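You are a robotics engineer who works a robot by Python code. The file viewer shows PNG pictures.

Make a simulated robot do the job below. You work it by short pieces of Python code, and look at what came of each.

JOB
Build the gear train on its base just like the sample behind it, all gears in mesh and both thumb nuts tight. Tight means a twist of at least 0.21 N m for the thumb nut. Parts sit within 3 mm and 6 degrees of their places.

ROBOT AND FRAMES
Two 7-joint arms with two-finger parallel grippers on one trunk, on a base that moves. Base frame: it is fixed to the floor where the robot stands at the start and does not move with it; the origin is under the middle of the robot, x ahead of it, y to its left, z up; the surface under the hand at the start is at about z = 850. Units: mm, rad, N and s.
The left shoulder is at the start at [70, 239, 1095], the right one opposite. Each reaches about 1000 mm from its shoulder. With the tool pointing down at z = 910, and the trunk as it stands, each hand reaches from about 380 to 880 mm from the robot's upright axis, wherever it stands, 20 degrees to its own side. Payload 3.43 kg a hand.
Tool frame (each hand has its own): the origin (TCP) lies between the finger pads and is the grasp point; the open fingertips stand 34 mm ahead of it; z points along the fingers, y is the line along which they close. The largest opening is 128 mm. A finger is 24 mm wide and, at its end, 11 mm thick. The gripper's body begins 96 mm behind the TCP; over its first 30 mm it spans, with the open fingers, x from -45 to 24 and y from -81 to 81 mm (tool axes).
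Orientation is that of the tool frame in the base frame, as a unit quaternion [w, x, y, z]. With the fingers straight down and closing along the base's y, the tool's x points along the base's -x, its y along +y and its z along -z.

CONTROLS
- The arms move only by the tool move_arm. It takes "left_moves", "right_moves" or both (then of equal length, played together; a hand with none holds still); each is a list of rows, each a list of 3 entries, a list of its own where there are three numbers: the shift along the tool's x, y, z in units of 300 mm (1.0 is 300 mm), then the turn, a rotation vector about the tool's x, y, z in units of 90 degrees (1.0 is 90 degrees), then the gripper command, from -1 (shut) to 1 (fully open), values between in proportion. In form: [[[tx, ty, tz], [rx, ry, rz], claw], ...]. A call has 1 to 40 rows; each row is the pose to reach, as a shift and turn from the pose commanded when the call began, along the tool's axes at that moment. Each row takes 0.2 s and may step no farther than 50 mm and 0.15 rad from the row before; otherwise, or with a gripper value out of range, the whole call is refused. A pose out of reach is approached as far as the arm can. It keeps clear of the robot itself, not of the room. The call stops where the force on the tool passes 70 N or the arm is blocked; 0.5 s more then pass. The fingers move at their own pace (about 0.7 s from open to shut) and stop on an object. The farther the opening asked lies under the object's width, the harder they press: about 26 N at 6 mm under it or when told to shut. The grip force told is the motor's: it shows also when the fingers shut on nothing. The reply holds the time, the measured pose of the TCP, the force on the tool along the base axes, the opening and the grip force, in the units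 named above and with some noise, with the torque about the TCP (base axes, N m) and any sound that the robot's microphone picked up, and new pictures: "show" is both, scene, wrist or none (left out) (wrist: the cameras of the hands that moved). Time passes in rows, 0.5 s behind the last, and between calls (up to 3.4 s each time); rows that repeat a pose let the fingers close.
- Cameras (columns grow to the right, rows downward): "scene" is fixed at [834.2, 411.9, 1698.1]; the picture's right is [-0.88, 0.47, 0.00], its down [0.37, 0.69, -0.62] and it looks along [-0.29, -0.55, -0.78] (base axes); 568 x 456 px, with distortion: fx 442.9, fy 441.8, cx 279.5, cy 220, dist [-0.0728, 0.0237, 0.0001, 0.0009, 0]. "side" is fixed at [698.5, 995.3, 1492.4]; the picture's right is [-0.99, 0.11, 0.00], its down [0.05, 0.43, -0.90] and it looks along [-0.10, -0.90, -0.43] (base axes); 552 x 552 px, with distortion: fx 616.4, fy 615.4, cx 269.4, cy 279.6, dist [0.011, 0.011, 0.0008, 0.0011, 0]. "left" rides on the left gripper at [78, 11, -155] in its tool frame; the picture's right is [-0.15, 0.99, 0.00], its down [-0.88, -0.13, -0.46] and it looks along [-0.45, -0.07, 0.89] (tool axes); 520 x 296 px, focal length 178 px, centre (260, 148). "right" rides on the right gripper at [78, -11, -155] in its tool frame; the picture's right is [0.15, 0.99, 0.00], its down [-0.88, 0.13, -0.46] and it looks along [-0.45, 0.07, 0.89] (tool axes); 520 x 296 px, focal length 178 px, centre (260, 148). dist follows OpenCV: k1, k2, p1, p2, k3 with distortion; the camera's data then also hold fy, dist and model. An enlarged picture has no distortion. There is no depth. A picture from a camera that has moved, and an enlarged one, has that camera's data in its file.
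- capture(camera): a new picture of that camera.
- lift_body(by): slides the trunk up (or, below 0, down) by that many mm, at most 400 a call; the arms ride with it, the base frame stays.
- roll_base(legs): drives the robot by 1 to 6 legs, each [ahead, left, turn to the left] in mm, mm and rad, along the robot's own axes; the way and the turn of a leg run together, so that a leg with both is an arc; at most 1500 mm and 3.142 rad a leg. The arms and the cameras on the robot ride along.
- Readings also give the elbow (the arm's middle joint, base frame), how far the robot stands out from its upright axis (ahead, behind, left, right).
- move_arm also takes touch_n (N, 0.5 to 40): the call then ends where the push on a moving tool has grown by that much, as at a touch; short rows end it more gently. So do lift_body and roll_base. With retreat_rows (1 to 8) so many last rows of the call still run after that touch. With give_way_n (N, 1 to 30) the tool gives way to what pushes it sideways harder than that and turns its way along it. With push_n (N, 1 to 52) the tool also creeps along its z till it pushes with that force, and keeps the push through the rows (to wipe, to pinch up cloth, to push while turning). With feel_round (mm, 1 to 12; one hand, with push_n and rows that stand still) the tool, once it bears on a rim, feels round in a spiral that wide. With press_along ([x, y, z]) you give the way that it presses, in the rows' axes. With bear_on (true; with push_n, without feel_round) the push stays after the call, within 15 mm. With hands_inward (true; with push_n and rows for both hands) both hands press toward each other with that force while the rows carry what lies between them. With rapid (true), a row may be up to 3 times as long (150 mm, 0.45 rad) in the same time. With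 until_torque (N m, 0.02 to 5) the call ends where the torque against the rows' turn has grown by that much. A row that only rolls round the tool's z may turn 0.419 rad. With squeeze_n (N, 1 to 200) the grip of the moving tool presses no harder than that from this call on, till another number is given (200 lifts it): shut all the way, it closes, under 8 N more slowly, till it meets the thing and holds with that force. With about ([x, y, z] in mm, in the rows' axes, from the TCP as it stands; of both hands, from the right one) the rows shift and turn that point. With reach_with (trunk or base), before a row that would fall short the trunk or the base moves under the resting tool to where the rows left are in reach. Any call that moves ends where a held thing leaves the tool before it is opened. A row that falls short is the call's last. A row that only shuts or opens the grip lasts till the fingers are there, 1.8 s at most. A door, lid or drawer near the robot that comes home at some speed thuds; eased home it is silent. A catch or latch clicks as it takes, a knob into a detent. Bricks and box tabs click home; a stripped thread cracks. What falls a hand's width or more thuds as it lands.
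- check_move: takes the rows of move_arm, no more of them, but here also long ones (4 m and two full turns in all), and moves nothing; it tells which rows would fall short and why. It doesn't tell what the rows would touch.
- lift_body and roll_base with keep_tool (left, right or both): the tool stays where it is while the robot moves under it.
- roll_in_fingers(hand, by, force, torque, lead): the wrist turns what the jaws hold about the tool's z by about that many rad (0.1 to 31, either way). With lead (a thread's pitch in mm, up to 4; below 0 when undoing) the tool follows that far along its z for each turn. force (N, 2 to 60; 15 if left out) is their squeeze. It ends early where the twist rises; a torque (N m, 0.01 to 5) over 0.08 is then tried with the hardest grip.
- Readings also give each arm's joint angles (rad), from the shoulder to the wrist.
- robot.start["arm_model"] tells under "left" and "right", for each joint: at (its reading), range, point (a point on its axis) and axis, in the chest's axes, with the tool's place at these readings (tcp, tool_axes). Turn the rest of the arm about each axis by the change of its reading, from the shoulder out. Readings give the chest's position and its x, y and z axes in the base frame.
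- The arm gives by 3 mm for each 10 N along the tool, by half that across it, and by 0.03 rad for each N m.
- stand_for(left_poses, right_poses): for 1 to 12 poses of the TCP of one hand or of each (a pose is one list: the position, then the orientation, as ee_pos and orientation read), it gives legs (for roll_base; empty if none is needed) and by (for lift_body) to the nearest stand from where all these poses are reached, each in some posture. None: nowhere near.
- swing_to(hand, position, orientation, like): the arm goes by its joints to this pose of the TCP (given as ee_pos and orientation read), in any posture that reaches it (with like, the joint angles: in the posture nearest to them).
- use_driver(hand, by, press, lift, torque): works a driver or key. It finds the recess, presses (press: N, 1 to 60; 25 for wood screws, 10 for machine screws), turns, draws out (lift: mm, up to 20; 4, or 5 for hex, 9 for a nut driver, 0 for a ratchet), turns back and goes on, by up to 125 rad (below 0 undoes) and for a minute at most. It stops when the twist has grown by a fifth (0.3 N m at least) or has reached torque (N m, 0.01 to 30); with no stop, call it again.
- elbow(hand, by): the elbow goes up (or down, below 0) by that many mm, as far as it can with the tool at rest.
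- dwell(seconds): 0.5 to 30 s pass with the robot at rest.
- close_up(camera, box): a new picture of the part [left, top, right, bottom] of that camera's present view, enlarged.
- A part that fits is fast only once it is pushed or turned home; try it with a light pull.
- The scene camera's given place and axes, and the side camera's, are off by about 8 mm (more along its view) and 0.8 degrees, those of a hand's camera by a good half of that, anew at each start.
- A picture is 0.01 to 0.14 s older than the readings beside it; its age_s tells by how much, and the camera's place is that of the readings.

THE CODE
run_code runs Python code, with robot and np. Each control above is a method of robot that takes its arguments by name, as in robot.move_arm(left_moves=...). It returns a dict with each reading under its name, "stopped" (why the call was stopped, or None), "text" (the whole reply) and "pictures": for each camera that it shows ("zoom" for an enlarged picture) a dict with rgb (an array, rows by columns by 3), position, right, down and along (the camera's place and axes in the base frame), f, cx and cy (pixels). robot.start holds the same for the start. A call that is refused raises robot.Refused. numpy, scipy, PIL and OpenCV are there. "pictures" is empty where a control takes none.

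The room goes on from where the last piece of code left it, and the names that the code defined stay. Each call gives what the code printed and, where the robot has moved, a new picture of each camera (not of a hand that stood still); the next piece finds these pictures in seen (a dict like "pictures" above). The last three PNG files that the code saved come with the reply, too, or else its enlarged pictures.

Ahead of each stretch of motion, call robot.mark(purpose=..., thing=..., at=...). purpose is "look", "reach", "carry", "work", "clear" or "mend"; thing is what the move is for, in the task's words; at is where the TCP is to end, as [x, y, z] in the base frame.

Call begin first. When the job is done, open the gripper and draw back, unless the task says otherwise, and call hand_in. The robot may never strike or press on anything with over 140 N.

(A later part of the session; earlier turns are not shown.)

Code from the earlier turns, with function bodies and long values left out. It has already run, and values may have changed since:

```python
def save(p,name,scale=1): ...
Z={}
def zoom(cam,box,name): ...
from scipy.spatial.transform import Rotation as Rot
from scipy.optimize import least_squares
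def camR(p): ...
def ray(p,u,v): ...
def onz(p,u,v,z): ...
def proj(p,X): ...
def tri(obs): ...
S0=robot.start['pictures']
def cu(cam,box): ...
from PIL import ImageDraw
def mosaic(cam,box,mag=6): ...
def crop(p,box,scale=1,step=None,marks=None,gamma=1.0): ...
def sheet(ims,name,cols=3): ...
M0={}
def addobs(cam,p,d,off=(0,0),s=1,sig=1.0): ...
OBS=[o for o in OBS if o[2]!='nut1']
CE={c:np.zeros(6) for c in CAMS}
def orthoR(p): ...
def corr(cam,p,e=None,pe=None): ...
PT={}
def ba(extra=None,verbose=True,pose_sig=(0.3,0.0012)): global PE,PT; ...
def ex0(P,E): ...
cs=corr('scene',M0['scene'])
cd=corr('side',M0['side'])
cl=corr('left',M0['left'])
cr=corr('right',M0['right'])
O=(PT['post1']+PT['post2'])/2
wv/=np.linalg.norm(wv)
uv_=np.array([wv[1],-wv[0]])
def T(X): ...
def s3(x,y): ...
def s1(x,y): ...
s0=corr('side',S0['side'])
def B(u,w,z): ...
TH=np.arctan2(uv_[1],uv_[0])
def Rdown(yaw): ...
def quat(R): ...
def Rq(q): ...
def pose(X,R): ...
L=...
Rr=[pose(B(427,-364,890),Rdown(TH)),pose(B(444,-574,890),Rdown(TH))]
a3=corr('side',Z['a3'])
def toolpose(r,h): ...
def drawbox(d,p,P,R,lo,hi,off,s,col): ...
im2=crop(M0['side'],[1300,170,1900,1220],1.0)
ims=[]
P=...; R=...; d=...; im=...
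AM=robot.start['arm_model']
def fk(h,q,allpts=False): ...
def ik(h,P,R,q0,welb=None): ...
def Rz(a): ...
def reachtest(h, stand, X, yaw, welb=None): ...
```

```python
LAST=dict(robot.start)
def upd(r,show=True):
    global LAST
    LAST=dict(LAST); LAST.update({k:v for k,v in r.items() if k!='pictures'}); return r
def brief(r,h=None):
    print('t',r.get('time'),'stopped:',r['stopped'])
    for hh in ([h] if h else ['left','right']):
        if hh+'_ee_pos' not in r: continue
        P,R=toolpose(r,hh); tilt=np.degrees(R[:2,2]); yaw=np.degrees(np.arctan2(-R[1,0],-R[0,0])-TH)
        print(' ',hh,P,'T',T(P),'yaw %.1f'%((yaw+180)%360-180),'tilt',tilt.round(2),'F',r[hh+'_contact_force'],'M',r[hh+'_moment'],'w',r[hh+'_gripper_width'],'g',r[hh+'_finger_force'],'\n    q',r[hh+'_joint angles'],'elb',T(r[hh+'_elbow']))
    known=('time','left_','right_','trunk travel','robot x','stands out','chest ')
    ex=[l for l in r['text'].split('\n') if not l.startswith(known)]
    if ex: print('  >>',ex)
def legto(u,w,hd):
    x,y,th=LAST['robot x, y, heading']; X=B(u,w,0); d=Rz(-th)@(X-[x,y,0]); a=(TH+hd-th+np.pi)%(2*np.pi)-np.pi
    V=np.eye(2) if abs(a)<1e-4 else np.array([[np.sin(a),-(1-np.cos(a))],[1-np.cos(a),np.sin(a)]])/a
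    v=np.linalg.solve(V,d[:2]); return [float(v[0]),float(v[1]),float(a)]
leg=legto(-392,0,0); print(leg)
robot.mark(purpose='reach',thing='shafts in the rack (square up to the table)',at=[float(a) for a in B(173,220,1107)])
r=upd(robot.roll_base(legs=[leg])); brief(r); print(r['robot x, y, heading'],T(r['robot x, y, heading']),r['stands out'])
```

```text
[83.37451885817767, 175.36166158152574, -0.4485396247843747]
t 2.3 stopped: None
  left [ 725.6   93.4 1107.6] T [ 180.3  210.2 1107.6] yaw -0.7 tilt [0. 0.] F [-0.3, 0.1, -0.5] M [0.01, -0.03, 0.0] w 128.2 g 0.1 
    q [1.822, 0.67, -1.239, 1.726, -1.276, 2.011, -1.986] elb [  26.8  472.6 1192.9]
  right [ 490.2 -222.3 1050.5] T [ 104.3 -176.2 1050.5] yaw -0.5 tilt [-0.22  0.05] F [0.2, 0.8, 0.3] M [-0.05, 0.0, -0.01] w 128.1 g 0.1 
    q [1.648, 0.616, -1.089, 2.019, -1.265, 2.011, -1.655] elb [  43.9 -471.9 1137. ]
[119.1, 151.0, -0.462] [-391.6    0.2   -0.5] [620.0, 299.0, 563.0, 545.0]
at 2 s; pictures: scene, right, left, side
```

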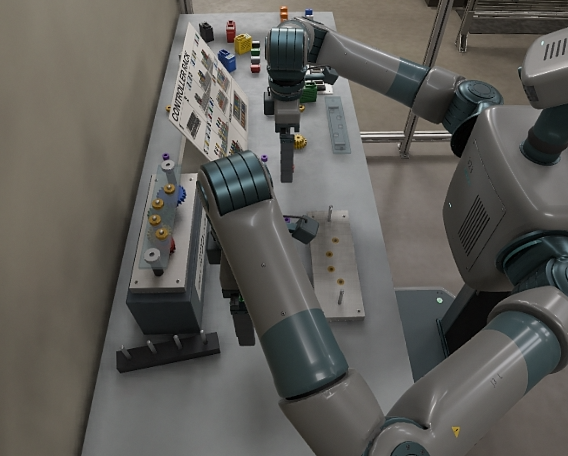

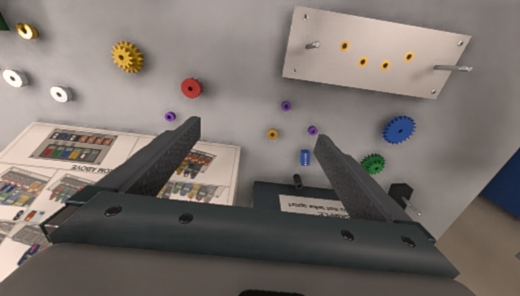

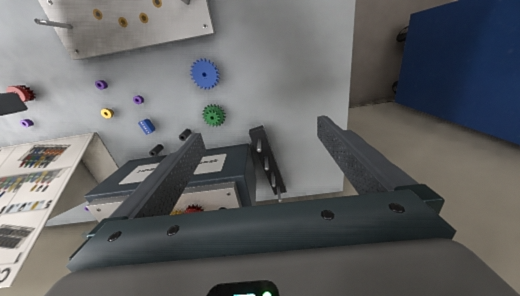

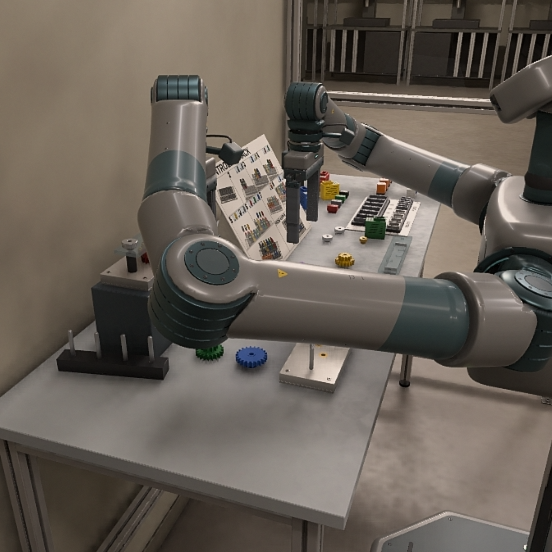

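```python
M1={}
M1['right']=mosaic('right',[0,0,520,260])
M1['left']=mosaic('left',[0,0,420,250])
M1['side']=mosaic('side',[290,160,450,290])
crop(M1['right'],[0,0,3120,1560],0.6,200).save('a1.png')
crop(M1['left'],[0,0,2520,1500],0.7,200).save('a2.png')
crop(M1['side'],[0,0,960,780],1.3,100).save('a3.png')
```

```text
at 2 s; pictures: a1.png, a2.png, a3.png
```

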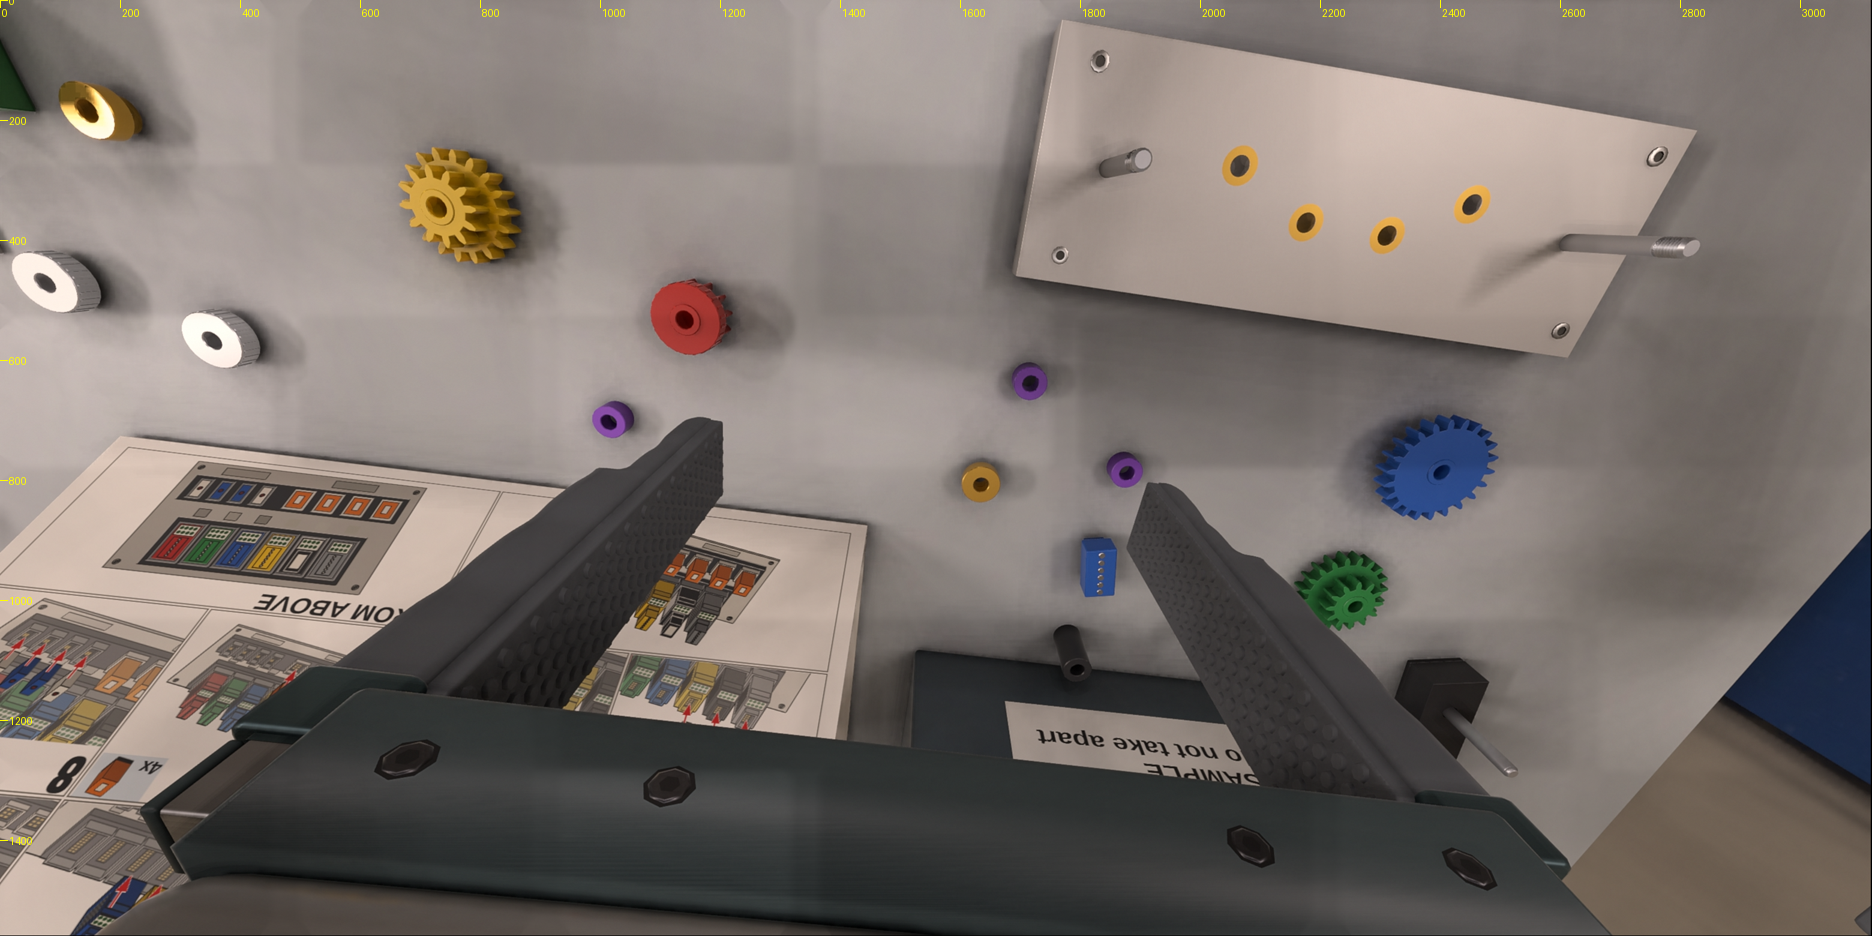

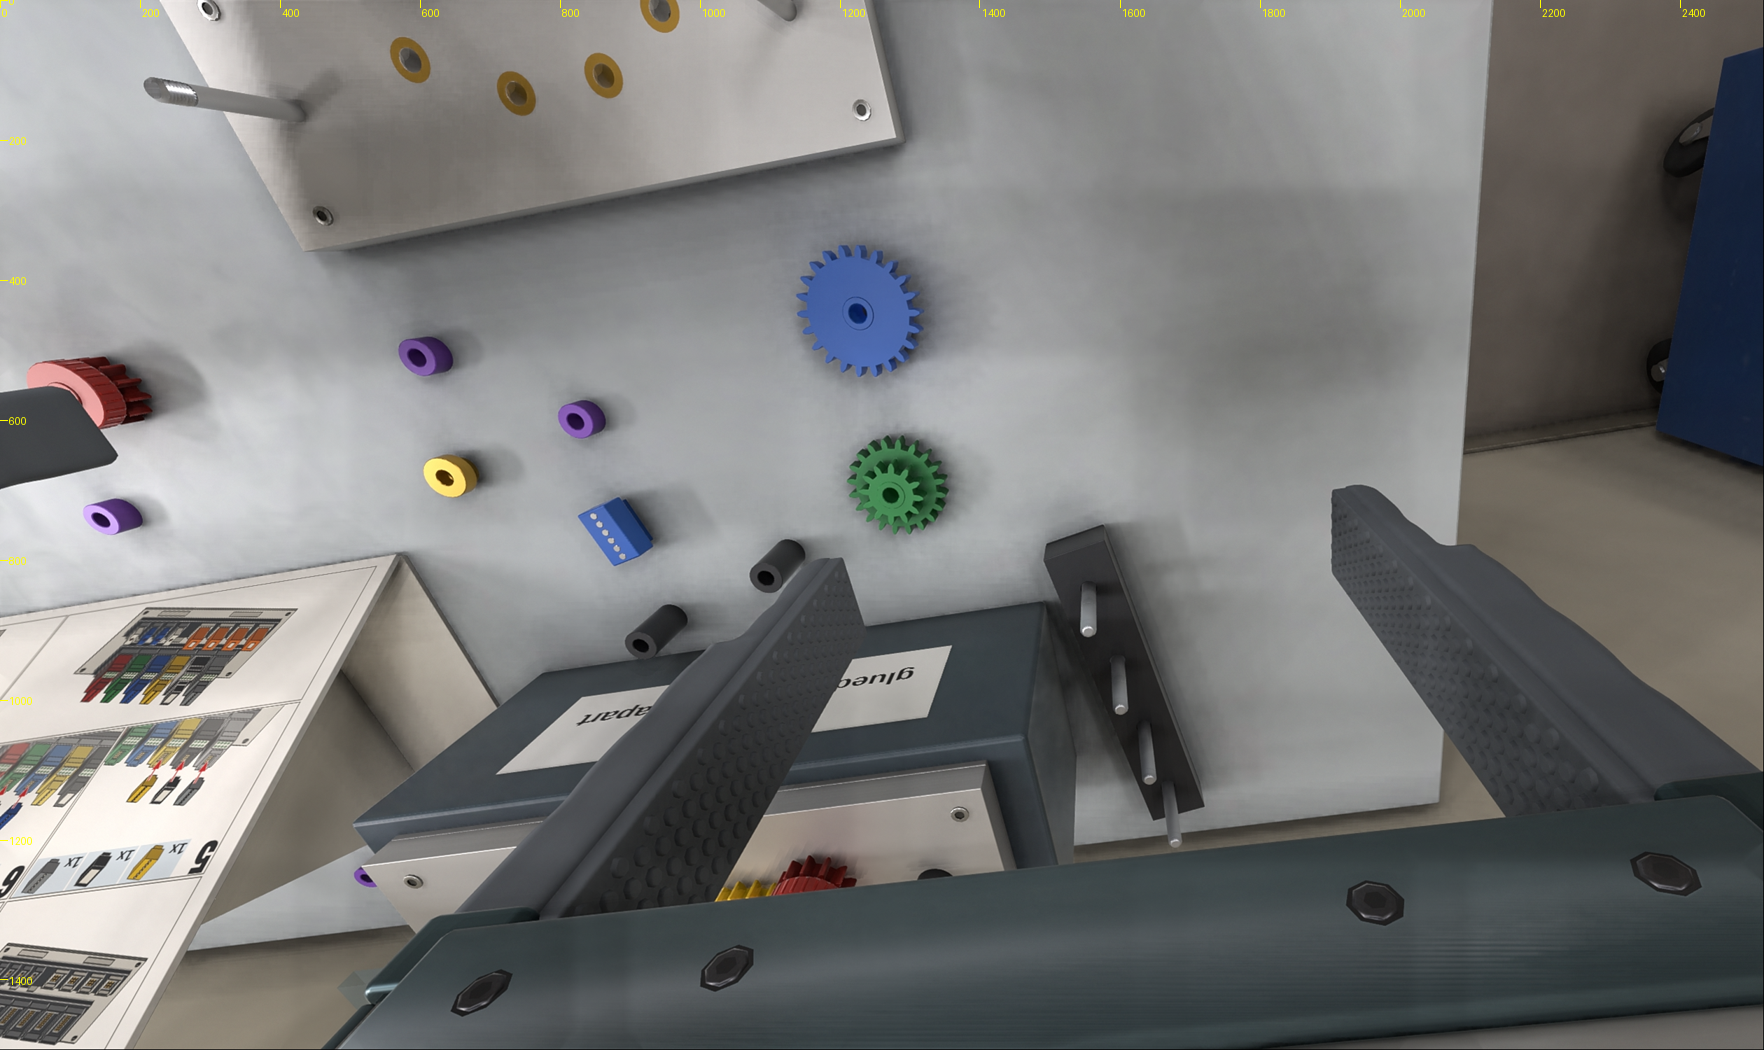

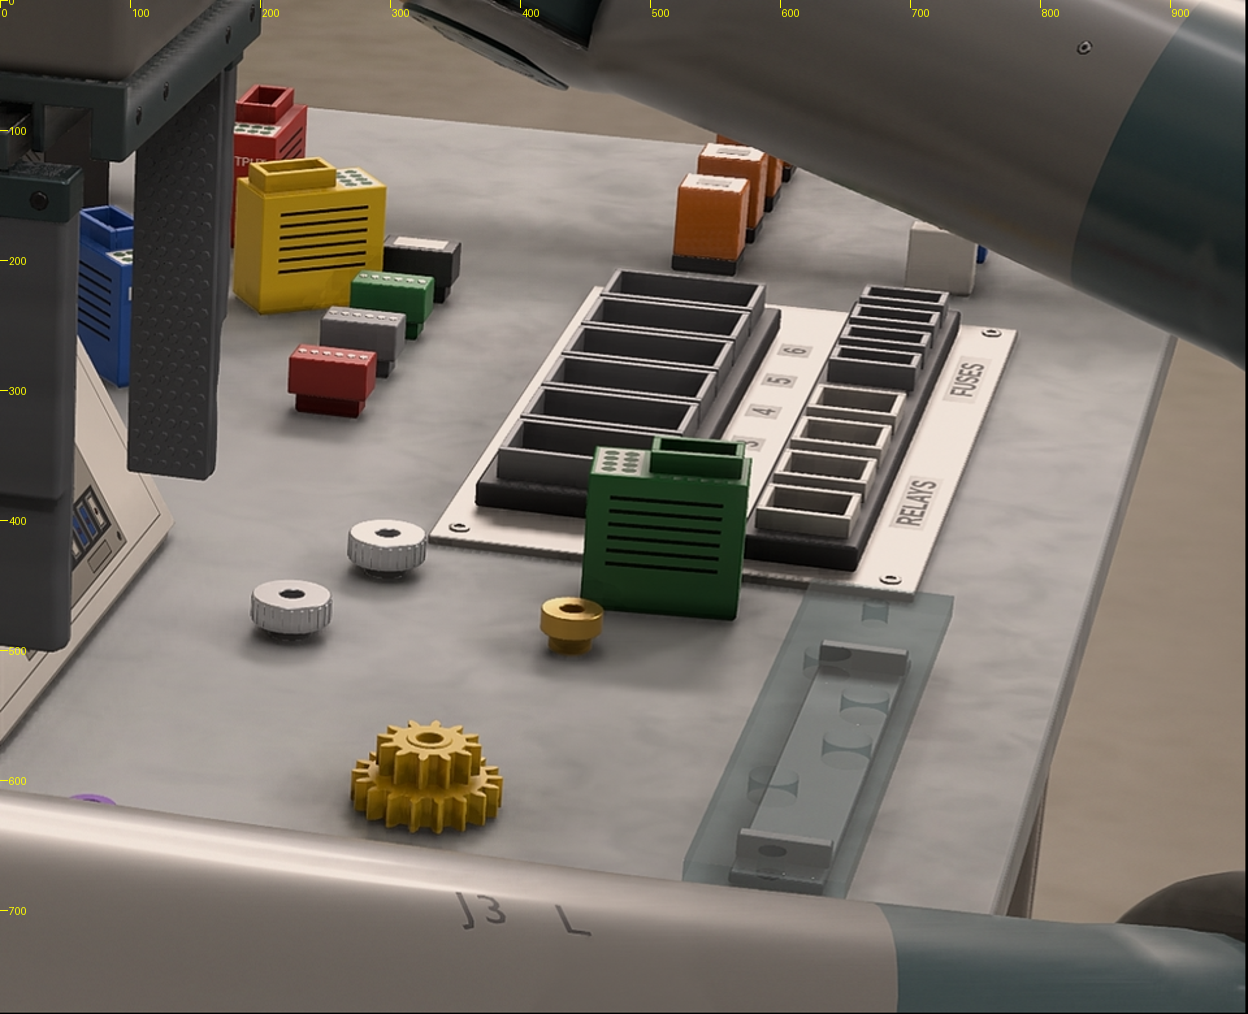

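```python
from scipy.ndimage import map_coordinates, gaussian_filter
addobs('right',M1['right'],dict(scrA=(1060,255),scrB=(1100,61),scrC=(1561,330),scrD=(1657,156),h1=(1239,165),h2=(1305,222),h3=(1387,235),h4=(1472,204),post1=(1143,159),post2=(1692,247),cA=(1016,276),cB=(1062,19),cC=(1568,357),cD=(1697,131),pu1=(1030,383),pu2=(1126,472),bu1=(981,484),sl1=(1076,669),green=(1355,607),blue=(1441,472),red=(684,319),pu3=(608,422),s1=(1511,772),yellow=(436,207),bu2=(86,110),nut1=(212,340),nut2=(45,283)),(0,0),0.6,1.2)
addobs('left',M1['left'],dict(scrA=(323,215),scrC=(862,110),scrB=(208,9),h1=(410,60),h2=(516,93),h3=(603,75),post1=(156,89),cA=(304,251),cC=(895,138),pu1=(417,357),pu2=(575,421),bu1=(445,477),sl1=(641,645),sl2=(766,578),green=(890,495),blue=(857,313),pu3=(100,519),s1=(1088,631),s2=(1120,709),s3=(1149,779),s4=(1175,843),SB=(413,881),SD=(959,814)),(0,0),0.7)
addobs('side',M1['side'],dict(yellow=(428,738),bu2=(573,608),nut1=(292,594),nut2=(388,533)),(0,0),1.3)
addobs('scene',M0['scene'],dict(nut1=(697,617)),(250,0),0.9)
# gripper screws in tool frame, symmetric
SCR={'left':[(481,992),(727,968),(1375,902),(1666,873)],'right':[(407,759),(669,786),(1251,846),(1470,869)]}
TP1={h:toolpose(LAST,h) for h in('left','right')}
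def screwres(E):
    out={}
    for h,s in(('left',0.7),('right',0.6)):
        c=corr(h,M1[h],E[h]); P,R=TP1[h]; pts=[]
        # camera in tool frame (nominal mount)
        for x,y in SCR[h]:
            o,d=ray(c,(x+.5)/s,(y+.5)/s); o=R.T@(o-P); d=R.T@d; pts.append(o+d*(24.5-o[0])/d[0])
        out[h]=np.array(pts)
    return out
print(screwres(CE))
for h in('left','right'):
    P,R=TP1[h]; print(h,R.T@(M1[h]['position']-P),(camR(M1[h])@R).round(4))
    P,R=toolpose(robot.start,h); print(h,R.T@(M0[h]['position']-P),(camR(M0[h])@R).round(4))
sdv=ba(ex0)
for n in PT: print(n,PT[n].round(1),T(PT[n]),sdv[n].round(1))
print(screwres(CE))
```

```text
{'left': array([[  24.5  ,  -53.648, -108.484],
       [  24.5  ,  -29.8  , -108.653],
       [  24.5  ,   27.687, -108.775],
       [  24.5  ,   51.313, -108.89 ]]), 'right': array([[  24.5  ,  -51.502, -111.096],
       [  24.5  ,  -27.491, -111.141],
       [  24.5  ,   30.46 , -111.252],
       [  24.5  ,   54.056, -111.349]])}
left [  77.256   11.979 -154.1  ] [[-0.146  0.989 -0.001]
 [-0.881 -0.13  -0.455]
 [-0.45  -0.065  0.891]]
left [  76.791   12.361 -153.77 ] [[-0.148  0.989  0.003]
 [-0.879 -0.13  -0.459]
 [-0.454 -0.071  0.888]]
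right [  78.196  -10.461 -157.187] [[ 0.144  0.99   0.001]
 [-0.88   0.129 -0.457]
 [-0.453  0.065  0.889]]
right [  78.224  -11.312 -155.766] [[ 0.146  0.989 -0.002]
 [-0.879  0.129 -0.459]
 [-0.454  0.069  0.888]]
scene [ -0.174  -5.566 -11.108] [ 0.022 -0.342 -0.514] sd [2.153 2.167 4.007] [0.07  0.116 0.134]
side [-1.835  0.567  1.011] [-0.021  0.293  0.029] sd [2.849 2.644 5.225] [0.066 0.124 0.11 ]
left [-1.288 -0.33   0.09 ] [-0.158 -0.111 -0.068] sd [1.824 1.435 2.297] [0.107 0.096 0.129]
right [-0.062 -0.362  3.742] [ 0.263  0.059 -0.008] sd [1.    1.334 2.278] [0.12  0.1   0.128]
scene rms 0.47 [] None
side rms 0.36 [] None
left rms 0.4 [] [ 0.068  0.018 -0.024  0.001 -0.001 -0.   ]
right rms 0.66 [] [-0.024 -0.019  0.374 -0.001  0.    -0.   ]
right rms 0.64 [] [ 0.032  0.004 -0.401  0.001 -0.     0.   ]
left rms 0.55 [] [-0.081  0.003  0.022 -0.001  0.001  0.   ]
side rms 0.3 [] None
SB [ 699.4 -265.5 1013.9] [ 311.7 -124.9 1013.9] [1.6 1.4 2.7]
SC [ 878.   -67.9 1013.9] [ 387.4  130.5 1013.9] [2.2 1.6 2.7]
SD [ 809.8  -35.2 1013.9] [ 311.7  130.5 1013.9] [2.  1.4 2.7]
Sn1 [ 739.3 -269.9 1073. ] [ 349.5 -111.6 1073. ] [1.7 1.7 2.7]
Sn2 [ 835.1  -69.6 1072.8] [ 349.5  110.4 1072.8] [2.1 1.5 2.7]
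Ss1 [ 755.8 -212.5 1071.1] [ 339.6  -52.7 1071.1] [1.8 1.4 2.7]
Ss2 [ 788.5 -185.1 1070.9] [ 357.3  -13.9 1070.9] [1.9 1.6 2.7]
Ss3 [ 805.9 -150.2 1070.8] [ 357.9   25.1 1070.8] [2.  1.5 2.7]
Ss4 [ 804.7 -112.  1071.1] [ 340.3   59.  1071.1] [1.9 1.5 2.7]
blue [623.1  26.6 877.3] [116.7 105.6 877.3] [1.4 1.3 2.9]
bu1 [ 556.8 -215.4  869.1] [ 161.4 -141.3  869.1] [1.2 1.1 3. ]
cA [ 455.7 -169.2  873.4] [  50.3 -143.2  873.4] [0.9 1.  2.9]
cB [ 366.4 -126.2  873.3] [ -48.8 -143.   873.3] [0.9 1.  2.9]
cC [579.1  88.5 873.4] [ 50.2 142.5 873.4] [1.3 1.4 2.9]
cD [489.7 131.3 873.4] [-48.9 142.5 873.4] [1.2 1.5 2.9]
green [699.7 -20.4 877.6] [206.1  96.3 877.6] [1.6 1.3 2.9]
h1 [441.8 -62.1 873.6] [ -8.6 -52.6 873.6] [0.9 1.  2.9]
h2 [474.5 -35.2 873.6] [  9.3 -14.2 873.6] [1.  1.  2.9]
h3 [491.8   0.9 873.6] [  9.4  25.7 873.6] [1.  1.1 2.9]
h4 [490.3  38.3 873.6] [ -8.2  58.8 873.6] [1.1 1.2 2.9]
post1 [ 424.6 -119.1  928.7] [   0.6 -111.5  928.7] [0.9 0.9 2.8]
post2 [520.5  81.6 929.2] [  0.4 110.9 929.2] [1.1 1.3 2.8]
pu1 [ 510.5 -174.7  865.5] [ 102.1 -124.6  865.5] [1. 1. 3.]
pu2 [ 576.7 -135.   865.5] [144.6 -60.2 865.5] [1.2 1.1 3. ]
pu3 [ 460.8 -398.9  865.6] [ 154.1 -348.2  865.6] [1.2 1.6 3. ]
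red [ 425.1 -329.3  877.6] [  91.8 -300.9  877.6] [1.  1.4 3.1]
s1 [803.4  35.8 930.9] [275.3 191.8 930.9] [2.  1.5 2.8]
s2 [851.5  23.5 931.6] [324.  201.5 931.6] [2.2 1.6 2.9]
s3 [899.7  10.8 931.5] [373.  210.9 931.5] [2.3 1.7 2.9]
s4 [947.8  -1.6 931.8] [421.7 220.4 931.8] [2.5 1.7 2.9]
scrA [ 453.3 -147.2  874.3] [  38.5 -124.4  874.3] [0.9 1.  2.9]
scrB [ 384.9 -114.4  874.3] [ -37.2 -124.4  874.3] [0.9 1.  2.9]
scrC [563.4  83.1 874.3] [ 38.5 130.8 874.3] [1.2 1.4 2.9]
scrD [495.2 115.7 874.2] [-37.2 130.8 874.2] [1.2 1.4 2.9]
sl1 [ 684.3 -191.9  890.1] [266.2 -65.  890.1] [1.5 1.2 2.9]
sl2 [ 695.1 -102.4  890.1] [237.3  20.4 890.1] [1.6 1.2 2.9]
bu2 [ 265.7 -541.4  869.3] [  39.6 -561.   869.3] [1.7 2.8 3.3]
nut1 [ 361.  -566.9  868.7] [ 136.5 -542.9  868.7] [1.5 2.7 3.2]
nut2 [ 314.1 -623.7  868.5] [ 118.8 -614.3  868.5] [1.7 3.5 3.4]
yellow [ 346.8 -413.8  877.5] [  57.6 -410.9  877.5] [1.2 1.8 3.1]
{'left': array([[  24.5  ,  -54.179, -108.25 ],
       [  24.5  ,  -30.327, -108.374],
       [  24.5  ,   27.267, -108.389],
       [  24.5  ,   50.975, -108.459]]), 'right': array([[  24.5  ,  -52.243, -110.316],
       [  24.5  ,  -28.291, -110.368],
       [  24.5  ,   29.593, -110.495],
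       [  24.5  ,   53.191, -110.599]])}
at 2 s; pictures: none, as the robot has not moved
```

```python
for i in range(6):
    r=robot.capture(camera='right'); p=r['pictures']['right']
    print(p['position'],p['along'],p['right'],{k:r[k] for k in r if k in('time','right_ee_pos','right_orientation')})
print(r.keys()); print(r['text'])
print(M1['right']['position'],M1['right']['along'],seen['right']['position'])
print(repr(p['along'].tolist()),LAST['right_orientation'],LAST['right_ee_pos'])
r=robot.check_move(left_moves=[[[0,0,0],[0,0,0],1]]); print(r)
```

```text
[ 416.  -197.4 1208. ] [ 0.432 -0.14  -0.891] [ 0.306  0.952 -0.001] {}
[ 416.  -197.4 1208. ] [ 0.432 -0.14  -0.891] [ 0.306  0.952 -0.001] {}
[ 416.  -197.4 1208. ] [ 0.432 -0.14  -0.891] [ 0.306  0.952 -0.001] {}
[ 416.  -197.4 1208. ] [ 0.432 -0.14  -0.891] [ 0.306  0.952 -0.001] {}
[ 416.  -197.4 1208. ] [ 0.432 -0.14  -0.891] [ 0.306  0.952 -0.001] {}
[ 416.  -197.4 1208. ] [ 0.432 -0.14  -0.891] [ 0.306  0.952 -0.001] {}
dict_keys(['stopped', 'text', 'taken', 'pictures'])
taken
[ 416.  -197.4 1208. ] [ 0.432 -0.14  -0.891] [ 416.  -197.4 1208. ]
[0.4316, -0.1399, -0.8911] [-0.002, 0.226, 0.974, 0.0] [490.2, -222.3, 1050.5]
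{'stopped': None, 'text': 'every row is in reach', 'every row is in reach': '', 'pictures': {}}
at 2 s; pictures: scene, side
```

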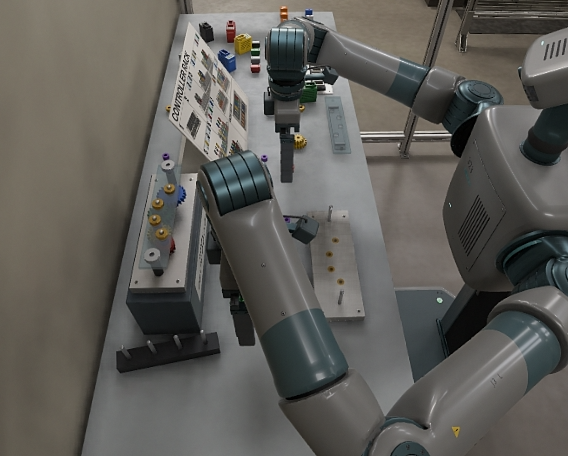

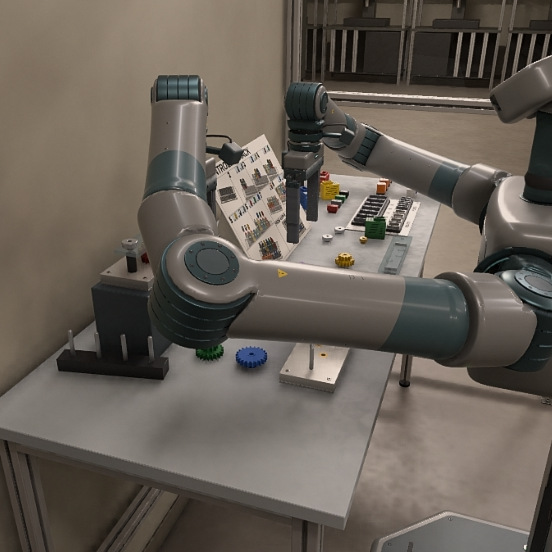

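```python
ims=[crop(M1['left'],[1150,780,1270,930],4,20,gamma=0.6),crop(M1['left'],[1870,680,1990,830],4,20,gamma=0.6),crop(M1['right'],[1120,685,1240,835],4,20,gamma=0.6),crop(M1['right'],[1860,790,1980,940],4,20,gamma=0.6)]
sheet(ims,'a1.png',4)
ims=[]
for h,s in(('left',0.7),('right',0.6)):
    for x,y in SCR[h]:
        u,v=(x+.5)/s,(y+.5)/s; ims.append(crop(M1[h],[u-70,v-50,u+70,v+50],3,20,marks=[(u,v)],gamma=0.5))
sheet(ims,'a2.png',4)
```

```text
at 2 s; pictures: a1.png, a2.png
```

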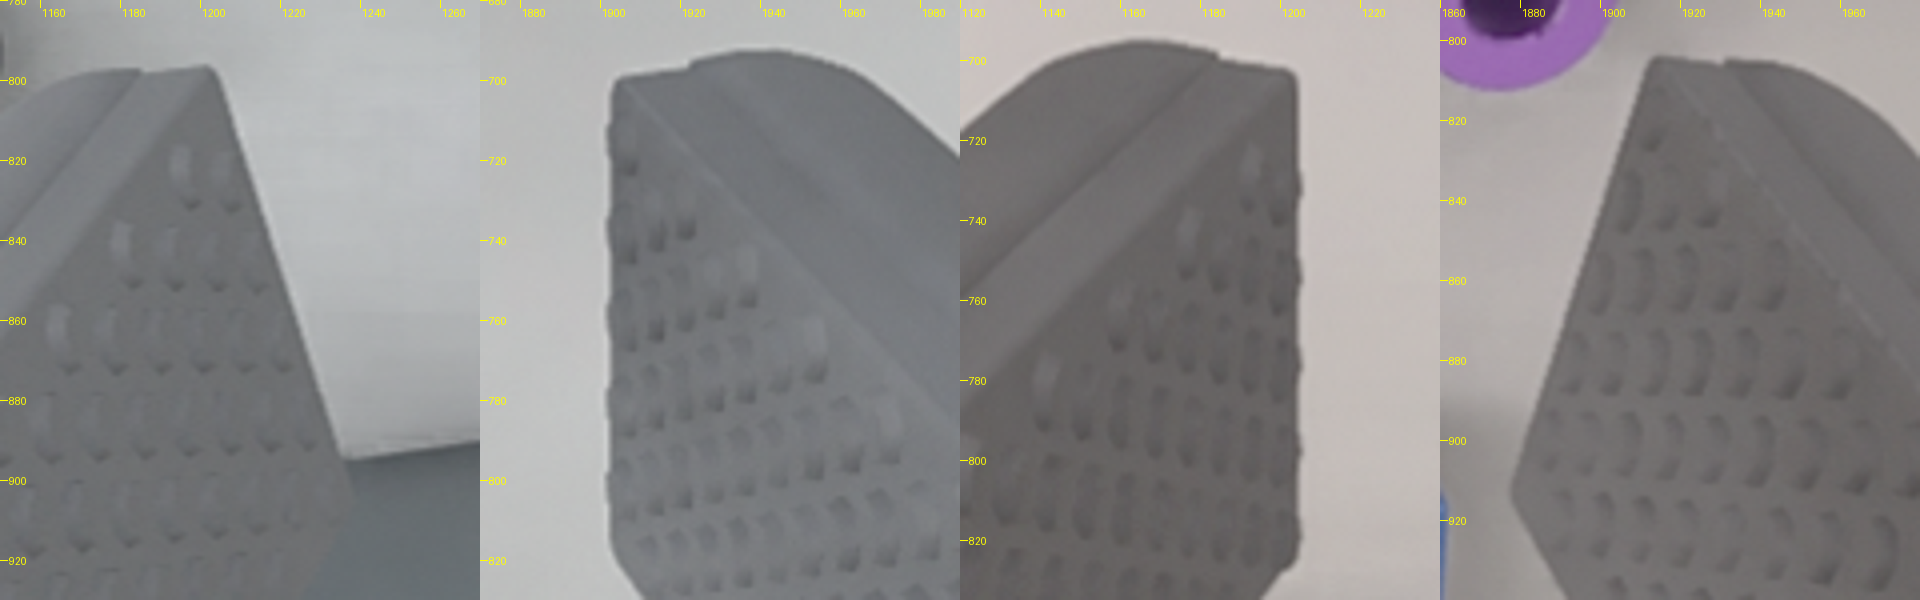

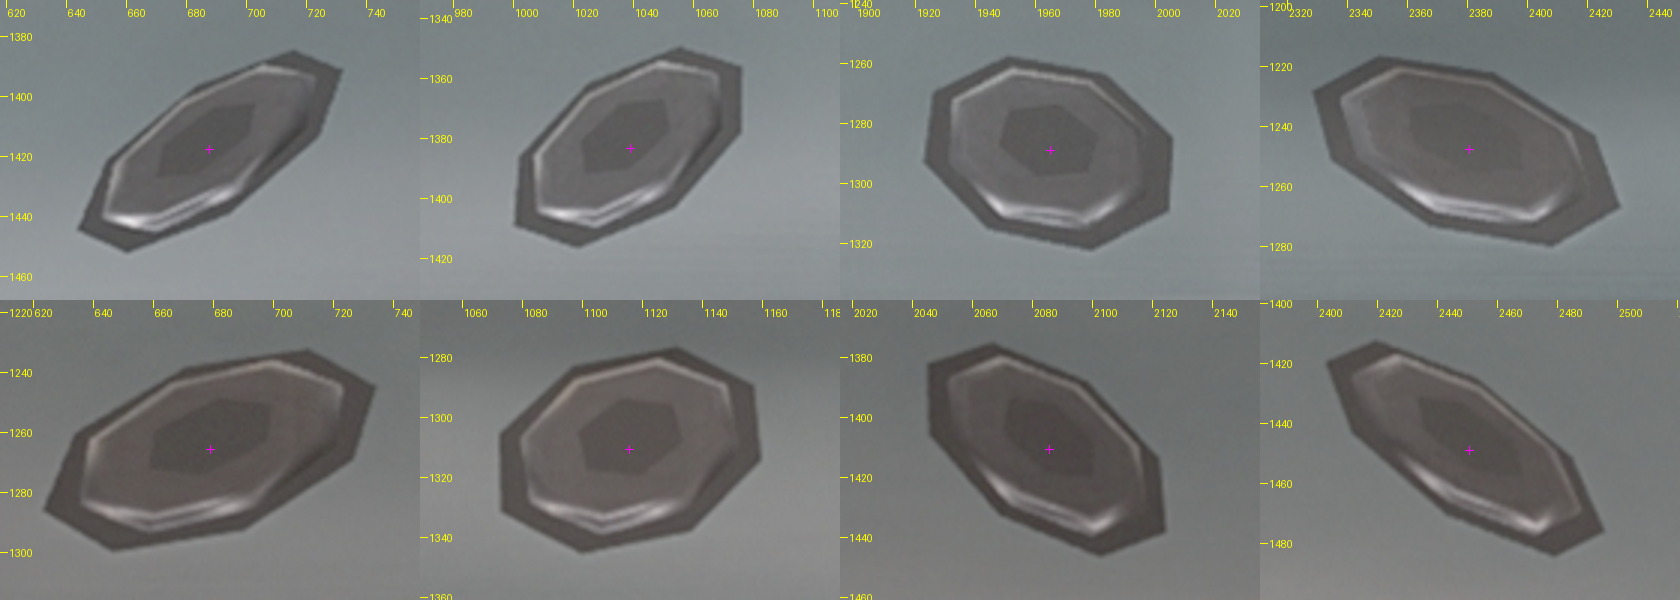

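```python
from scipy.sparse import lil_matrix
def mount_nom(h):
    s=1 if h=='left' else -1
    t=np.array([78.0,11.45*s,-154.6]); al=np.array([-0.4515,-0.0672*s,0.8897]); al/=np.linalg.norm(al)
    ri=np.cross(al,[0,0,1.]); ri/=np.linalg.norm(ri); ri*=np.sign(ri[1]); dn=np.cross(al,ri)
    return t,np.array([ri,dn,al])
MN={h:mount_nom(h) for h in('left','right')}
def tcp_from_pic(h,p):
    t,Rm=MN[h]; R=orthoR(p).T@Rm; return np.array(p['position'])-R@t,R
def meanR(Rs): return Rot.from_matrix(np.array(Rs)).mean().as_matrix()
ME={h:CE[h].copy() for h in('left','right')}
def mount(h,e=None):
    e=ME[h] if e is None else e; t,Rm=MN[h]
    return t+Rm.T@e[:3],Rot.from_rotvec(e[3:]).as_matrix().T@Rm
def handcam(h,p,P,R,e=None):
    t,Rm=mount(h,e); q=dict(p); q['position']=P+R@t; q['right'],q['down'],q['along']=Rm@R.T; return q
VIEWS=[]
def newview(cam,p,reading=None):
    v=dict(cam=cam,obs={},d=np.zeros(6))
    if cam in('left','right'):
        P,R=tcp_from_pic(cam,p); v['n']=1
        if reading is not None:
            P2,R2=toolpose(reading,cam); v['diff']=(P-P2,Rot.from_matrix(R@R2.T).as_rotvec()); P=(P+P2)/2; R=meanR([R,R2]); v['n']=2
        v['P0'],v['R0']=P,R
    else: v['pic']={k:p[k] for k in('position','right','down','along')}
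    return v
def vpose(v,d=None):
    d=v['d'] if d is None else d; return v['P0']+d[:3],Rot.from_rotvec(d[3:]).as_matrix()@v['R0']
def vcam(v,p):
    return handcam(v['cam'],p,*vpose(v)) if 'P0' in v else corr(v['cam'],p)
def vadd(v,p,name,u,w,sig=1.0): v['obs'][name]=((u-p['cx'])/p['f'],(w-p['cy'])/p['f'],sig/p['f'])
VF={'scene':newview('scene',M0['scene']),'side':newview('side',M0['side'])}; VIEWS+=list(VF.values())
vm={}
for M,rd in((M0,robot.start),(M1,LAST)):
    for h in('left','right'):
        v=newview(h,M[h],rd); VIEWS.append(v); vm[id(M[h])]=v; print(v['diff'])
for c,p,n,u,w,s in OBS: vadd(VF[c] if c in VF else vm[id(p)],p,n,u,w,s*0.7)
GOBS={}
for h,s,pads in(('left',0.7,[(1203,796),(1239,904),(1903,699.3),(1902.5,817)]),('right',0.6,[(1204,702.5),(1204.5,824),(1912.5,803.5),(1877,914)])):
    p=M1[h]; uv=np.array([((x+.5)/s,(y+.5)/s) for x,y in SCR[h]]+pads); GOBS[h]=(uv-[p['cx'],p['cy']])/p['f']
GP=np.array([24.3,52.7,29,-109.5,11.,64.2,33.])
def gpts(g):
    xs,y1,y2,zs,a,b,c=g
    return np.array([[xs,-y1,zs],[xs,-y2,zs],[xs,y2,zs],[xs,y1,zs],[a,-b,c],[-a,-b,c],[a,b,c],[-a,b,c]])
EXTRA=[]  # (names, func(list of pts)->residuals)
for g_ in (['scrA','scrB','scrC','scrD'],['h1','h2','h3','h4','cA','cB','cC','cD'],['SB','SC','SD'],['pu1','pu2','pu3'],['sl1','sl2'],['bu1','bu2'],['nut1','nut2'],['red','yellow','green','blue']):
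    EXTRA.append((g_,lambda X:(X[:,2]-X[:,2].mean())/0.25))
SIGP,SIGR=0.35,0.002
def ba2(verbose=1):
    global GP
    names=sorted({n for v in VIEWS for n in v['obs']}); names=[n for n in names if sum(n in v['obs'] for v in VIEWS)>=2]
    ni={n:i for i,n in enumerate(names)}; hv=[v for v in VIEWS if 'P0' in v]
    x0=np.concatenate([CE['scene'],CE['side'],ME['left'],ME['right'],GP]+[v['d'] for v in hv]+[PT[n] for n in names]); n0=31+6*len(hv)
    ci={'scene':0,'side':6,'left':12,'right':18}; blocks=[]
    def pidx(ns): return [n0+3*ni[n]+k for n in ns for k in range(3)]
    for v in VIEWS:
        ns=[n for n in v['obs'] if n in ni]
        ob=np.array([v['obs'][n] for n in ns]).reshape(-1,3); c=ci[v['cam']]
        if 'P0' in v:
            j=31+6*[id(a) for a in hv].index(id(v))
            def fn(y,v=v,ob=ob):
                P,R=vpose(v,y[6:12]); t,Rm=mount(v['cam'],y[:6]); C=((y[12:].reshape(-1,3)-P)@R-t)@Rm.T
                return ((C[:,:2]/C[:,2:]-ob[:,:2])/ob[:,2:]).ravel()
            blocks.append((list(range(c,c+6))+list(range(j,j+6))+pidx(ns),fn,(v,ns)))
            k=np.sqrt(v['n'])*v.get('wt',1); blocks.append((list(range(j,j+6)),lambda y,k=k:k*y/np.repeat([SIGP,SIGR],3),None))
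        else:
            def fn(y,v=v,ob=ob):
                q=corr(v['cam'],v['pic'],y[:6]); C=(y[6:].reshape(-1,3)-q['position'])@camR(q).T
                return ((C[:,:2]/C[:,2:]-ob[:,:2])/ob[:,2:]).ravel()
            blocks.append((list(range(c,c+6))+pidx(ns),fn,(v,ns)))
    for c,i in ci.items():
        k=1 if i<12 else 0.55; blocks.append((list(range(i,i+6)),lambda y,k=k:y/(k*np.array([5,5,8,.009,.009,.009])),None))
    for h in('left','right'):
        def fn(y,h=h):
            t,Rm=mount(h,y[:6]); C=(gpts(y[6:])-t)@Rm.T
            return ((C[:,:2]/C[:,2:]-GOBS[h])*1066/np.array([[.7,.7]]*4+[[.7,1.5]]*4)).ravel()
        blocks.append((list(range(ci[h],ci[h]+6))+list(range(24,31)),fn,None))
    blocks.append((list(range(24,31)),lambda y:np.array([(y[0]-24)/0.5,(y[5]-64.2)/0.3,(y[6]-33.5)/0.7]),None))
    for ns,fn in EXTRA:
        if all(n in ni for n in ns): blocks.append((pidx(ns),lambda y,fn=fn:np.atleast_1d(fn(y.reshape(-1,3))),None))
    x=x0.copy()
    for it in range(8):
        H=np.zeros((len(x),len(x))); g=np.zeros(len(x)); cost=0
        for idx,fn,_ in blocks:
            y=x[idx]; r=fn(y)
            if not len(r): continue
            J=np.stack([(fn(y+1e-5*np.eye(len(y))[k])-r)/1e-5 for k in range(len(y))],1)
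            wt=1/np.sqrt(1+(r/2.5)**2); H[np.ix_(idx,idx)]+=J.T@(J*wt[:,None]); g[idx]+=J.T@(r*wt); cost+=(r*r*wt).sum()
        dx=-np.linalg.solve(H,g); x+=dx
        if np.abs(dx).max()<0.005: break
    sd_=np.sqrt(np.diag(np.linalg.inv(H)))
    CE['scene'],CE['side'],ME['left'],ME['right'],GP=x[:6],x[6:12],x[12:18],x[18:24],x[24:31]
    for j,v in enumerate(hv): v['d']=x[31+6*j:37+6*j]
    PT.update({n:x[n0+3*i:n0+3*i+3] for n,i in ni.items()})
    if verbose:
        print('cost',round(cost,1),'GP',GP.round(2))
        for c,i in ci.items(): print(c,x[i:i+3].round(2),np.degrees(x[i+3:i+6]).round(2),'sd',sd_[i:i+3].round(2),np.degrees(sd_[i+3:i+6]).round(2))
        for idx,fn,info in blocks:
            if info and len(info[1]):
                v,ns=info; r=fn(x[idx]).reshape(-1,2)
                if verbose>1 or v is VIEWS[-1] or np.abs(r).max()>3: print(' ',v['cam'],len(ns),'rms %.2f'%np.sqrt((r**2).mean()),[(n,a.round(1).tolist()) for n,a in zip(ns,r) if np.abs(a).max()>3],v['d'][:3].round(2),(v['d'][3:]*1000).round(1))
    return {n:sd_[n0+3*i:n0+3*i+3] for n,i in ni.items()}
sdv=ba2(2)
for n in ('h1','h4','post1','post2','s1','s2','s3','s4','pu1','sl1','bu1','nut1','red'): print(n,PT[n].round(1),T(PT[n]),sdv[n].round(2))
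```

```text
(array([ 1.556,  0.335, -0.614]), array([-0.003, -0.002, -0.001]))
(array([0.193, 0.42 , 1.393]), array([ 0.002, -0.003, -0.001]))
(array([ 0.816,  0.6  , -0.667]), array([0.002, 0.001, 0.002]))
(array([0.288, 0.593, 2.655]), array([-0.001, -0.001, -0.003]))
cost 175.3 GP [  23.72   52.99   29.06 -105.52   11.68   64.6    33.3 ]
scene [ -0.69  -2.65 -13.71] [-0.01 -0.37 -0.6 ] sd [1.13 0.92 1.03] [0.04 0.07 0.06]
side [-1.62  4.23 -4.79] [-0.05  0.23 -0.02] sd [0.99 1.2  1.03] [0.04 0.05 0.07]
left [ 0.97 -1.2   3.13] [-0.19  0.01 -0.16] sd [0.12 0.41 0.97] [0.08 0.04 0.03]
right [-0.18 -0.92  5.84] [ 0.26  0.12 -0.05] sd [0.12 0.41 0.96] [0.08 0.04 0.03]
  scene 37 rms 0.67 [] [0. 0. 0.] [0. 0. 0.]
  side 37 rms 0.50 [] [0. 0. 0.] [0. 0. 0.]
  left 23 rms 0.56 [] [ 0.05 -0.08  0.16] [-1.1 -0.8 -1.7]
  right 22 rms 0.92 [] [ 0.1  -0.19  0.15] [-0.6 -0.5 -0.9]
  left 23 rms 0.77 [] [-0.29  0.24 -0.06] [ 0.2  2.9 -0.1]
  right 27 rms 0.74 [] [ 0.11  0.03 -0.27] [ 0.1 -0.3 -0.8]
h1 [442.1 -61.7 868.5] [ -8.4 -52.2 868.5] [0.41 0.23 0.99]
h4 [490.7  39.3 868.5] [ -8.2  59.9 868.5] [0.41 0.24 0.99]
post1 [ 424.9 -119.1  924. ] [   0.8 -111.4  924. ] [0.38 0.22 0.98]
post2 [521.1  82.8 924.5] [  0.4 112.3 924.5] [0.39 0.23 0.99]
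s1 [805.8  37.3 926.1] [276.8 194.1 926.1] [0.43 0.31 1.02]
s2 [854.2  24.9 926.7] [325.8 203.9 926.7] [0.46 0.39 1.06]
s3 [902.8  12.2 926.6] [375.1 213.4 926.6] [0.48 0.42 1.08]
s4 [951.1  -0.2 926.9] [424.1 223.1 926.9] [0.51 0.45 1.1 ]
pu1 [ 511.5 -174.9  860.2] [ 103.  -124.4  860.2] [0.4  0.26 1.  ]
sl1 [ 686.3 -191.9  885. ] [268.  -64.2 885. ] [0.4  0.31 1.01]
bu1 [ 558.  -215.8  863.9] [ 162.7 -141.1  863.9] [0.4 0.3 1. ]
nut1 [ 361.6 -569.5  863.3] [ 138.2 -545.   863.3] [0.59 1.05 1.2 ]
red [ 425.7 -330.7  872.3] [  92.9 -301.8  872.3] [0.44 0.39 1.03]
at 2 s; pictures: none, as the robot has not moved
```

```python
SIGP=0.6
CMD={};OFF={};CL={'left':128.,'right':128.}
for h in('left','right'):
    P,R=vpose(vm[id(M1[h])]); CMD[h]=(P.copy(),Rdown(-0.462)); OFF[h]=np.zeros(3); print(h,P,np.degrees(Rot.from_matrix(R@CMD[h][1].T).as_rotvec()))
def RT(yawdeg): return Rdown(TH+np.radians(yawdeg))
def plan(h,wps,vmax=44,acc=16,vend=None,rot=330,n=None):
    """wps: (P,R,opening,blend). returns list of 7-vectors (dP tool, rotvec tool, opening)"""
    P0,R0=CMD[h]; V=[np.r_[np.zeros(6),CL[h]]]; bl=[0]; Rp=R0
    for w_ in wps:
        P,R,op=w_[:3]; rv=Rot.from_matrix(R0.T@R).as_rotvec(); a=np.linalg.norm(rv)
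        if a>1e-6:
            alt=rv*(1-2*np.pi/a)
            if np.linalg.norm(alt-V[-1][3:6])<np.linalg.norm(rv-V[-1][3:6]): rv=alt
        V.append(np.r_[R0.T@(np.array(P)-OFF[h]-P0),rv,V[-1][6] if op is None else op]); bl.append(w_[3] if len(w_)>3 else 40)
    def dist(a,b): return max(np.linalg.norm((a-b)[:3]),np.linalg.norm((a-b)[3:6])*rot,1e-3)
    D=[V[0]]
    def line(a,b):
        for t in np.linspace(0,1,30)[1:]: D.append(a+(b-a)*t)
    cur=V[0]
    for i in range(1,len(V)-1):
        l0,l1=dist(V[i-1],V[i]),dist(V[i],V[i+1])
        f0=min(bl[i]/l0,0.5 if i>1 else 0.9); f1=min(bl[i]/l1,0.5 if i<len(V)-2 else 0.9)
        a=V[i]+(V[i-1]-V[i])*f0; b=V[i]+(V[i+1]-V[i])*f1; line(cur,a)
        for t in np.linspace(0,1,30)[1:]: D.append((1-t)**2*a+2*t*(1-t)*V[i]+t*t*b)
        cur=b
    line(cur,V[-1]); D=np.array(D); s=np.r_[0,np.cumsum([dist(D[i],D[i+1]) for i in range(len(D)-1)])]; L=s[-1]
    dec=acc*0.6 if vend is None else vend
    ss=np.linspace(0,L,400); sm=(ss[1:]+ss[:-1])/2; v=np.minimum(vmax,np.minimum(np.sqrt(2*acc*sm),np.sqrt(2*dec*(L-sm))))
    tt=np.r_[0,np.cumsum(np.diff(ss)/v)]; N=max(int(np.ceil(tt[-1])),1) if n is None else n
    sk=np.interp(np.arange(1,N+1)*tt[-1]/N,tt,ss)
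    return np.stack([np.interp(sk,s,D[:,k]) for k in range(7)],1)
def torows(A): return [[[float(x) for x in a[:3]/300],[float(x) for x in a[3:6]/(np.pi/2)],float(np.clip(a[6]/64-1,-1,1))] for a in A]
def commit(h,a):
    P0,R0=CMD[h]; CMD[h]=(P0+R0@a[:3],R0@Rot.from_rotvec(a[3:6]).as_matrix()); CL[h]=a[6]
LOG=[]
def run(h,A,quiet=False,**kw):
    A=np.array(A); r=upd(robot.move_arm(**{h+'_moves':torows(A)},**kw)); commit(h,A[-1]); P,R=toolpose(r,h)
    if r['stopped'] or any(k in kw for k in('push_n','give_way_n')):
        CMD[h]=(P-OFF[h],CMD[h][1])
    e=P-CMD[h][0]-OFF[h]; LOG.append((h,r))
    if not quiet: brief(r,h); print('   rows',len(A),'meas-expected',e.round(1),'rot',np.degrees(Rot.from_matrix(R@CMD[h][1].T).as_rotvec()).round(2))
    return r
def chk(h,A): return robot.check_move(**{h+'_moves':torows(A)})['text']
def grip(h,op,n=1,**kw): return run(h,[np.r_[np.zeros(6),op]]*n,**kw)
def mark(p,thing,X): robot.mark(purpose=p,thing=thing,at=[float(round(a,1)) for a in X])
Up=lambda z:np.array([0,0,z],float)
G=PT['s1']+Up(9)
A=plan('left',[(G+Up(62),RT(0),26,40),(G,RT(0),26)])
print(len(A),chk('left',A))
mark('reach','shaft 1 in the rack',G)
r=run('left',A)
```

```text
left [ 725.721   93.945 1107.205] [0.078 0.192 0.271]
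right [ 490.45  -221.975 1051.562] [0.03  0.187 0.212]
9 every row is in reach
t 5.2 stopped: None
  left [804.5  39.1 934.1] T [274.9 195.2 934.1] yaw 0.4 tilt [0.02 0.11] F [0.2, 0.6, 0.4] M [-0.02, 0.02, -0.02] w 26.9 g 0.0 
    q [1.744, 0.611, -1.63, 1.562, -1.435, 1.613, -2.173] elb [  50.2  453.1 1154.3]
  >> ["left joints allow a turn about the tool's z of: [0.698, -5.236]"]
   rows 9 meas-expected [-1.3  1.8 -1. ] rot [ 0.11 -0.03  0.4 ]
at 5 s; pictures: scene, left, side
```

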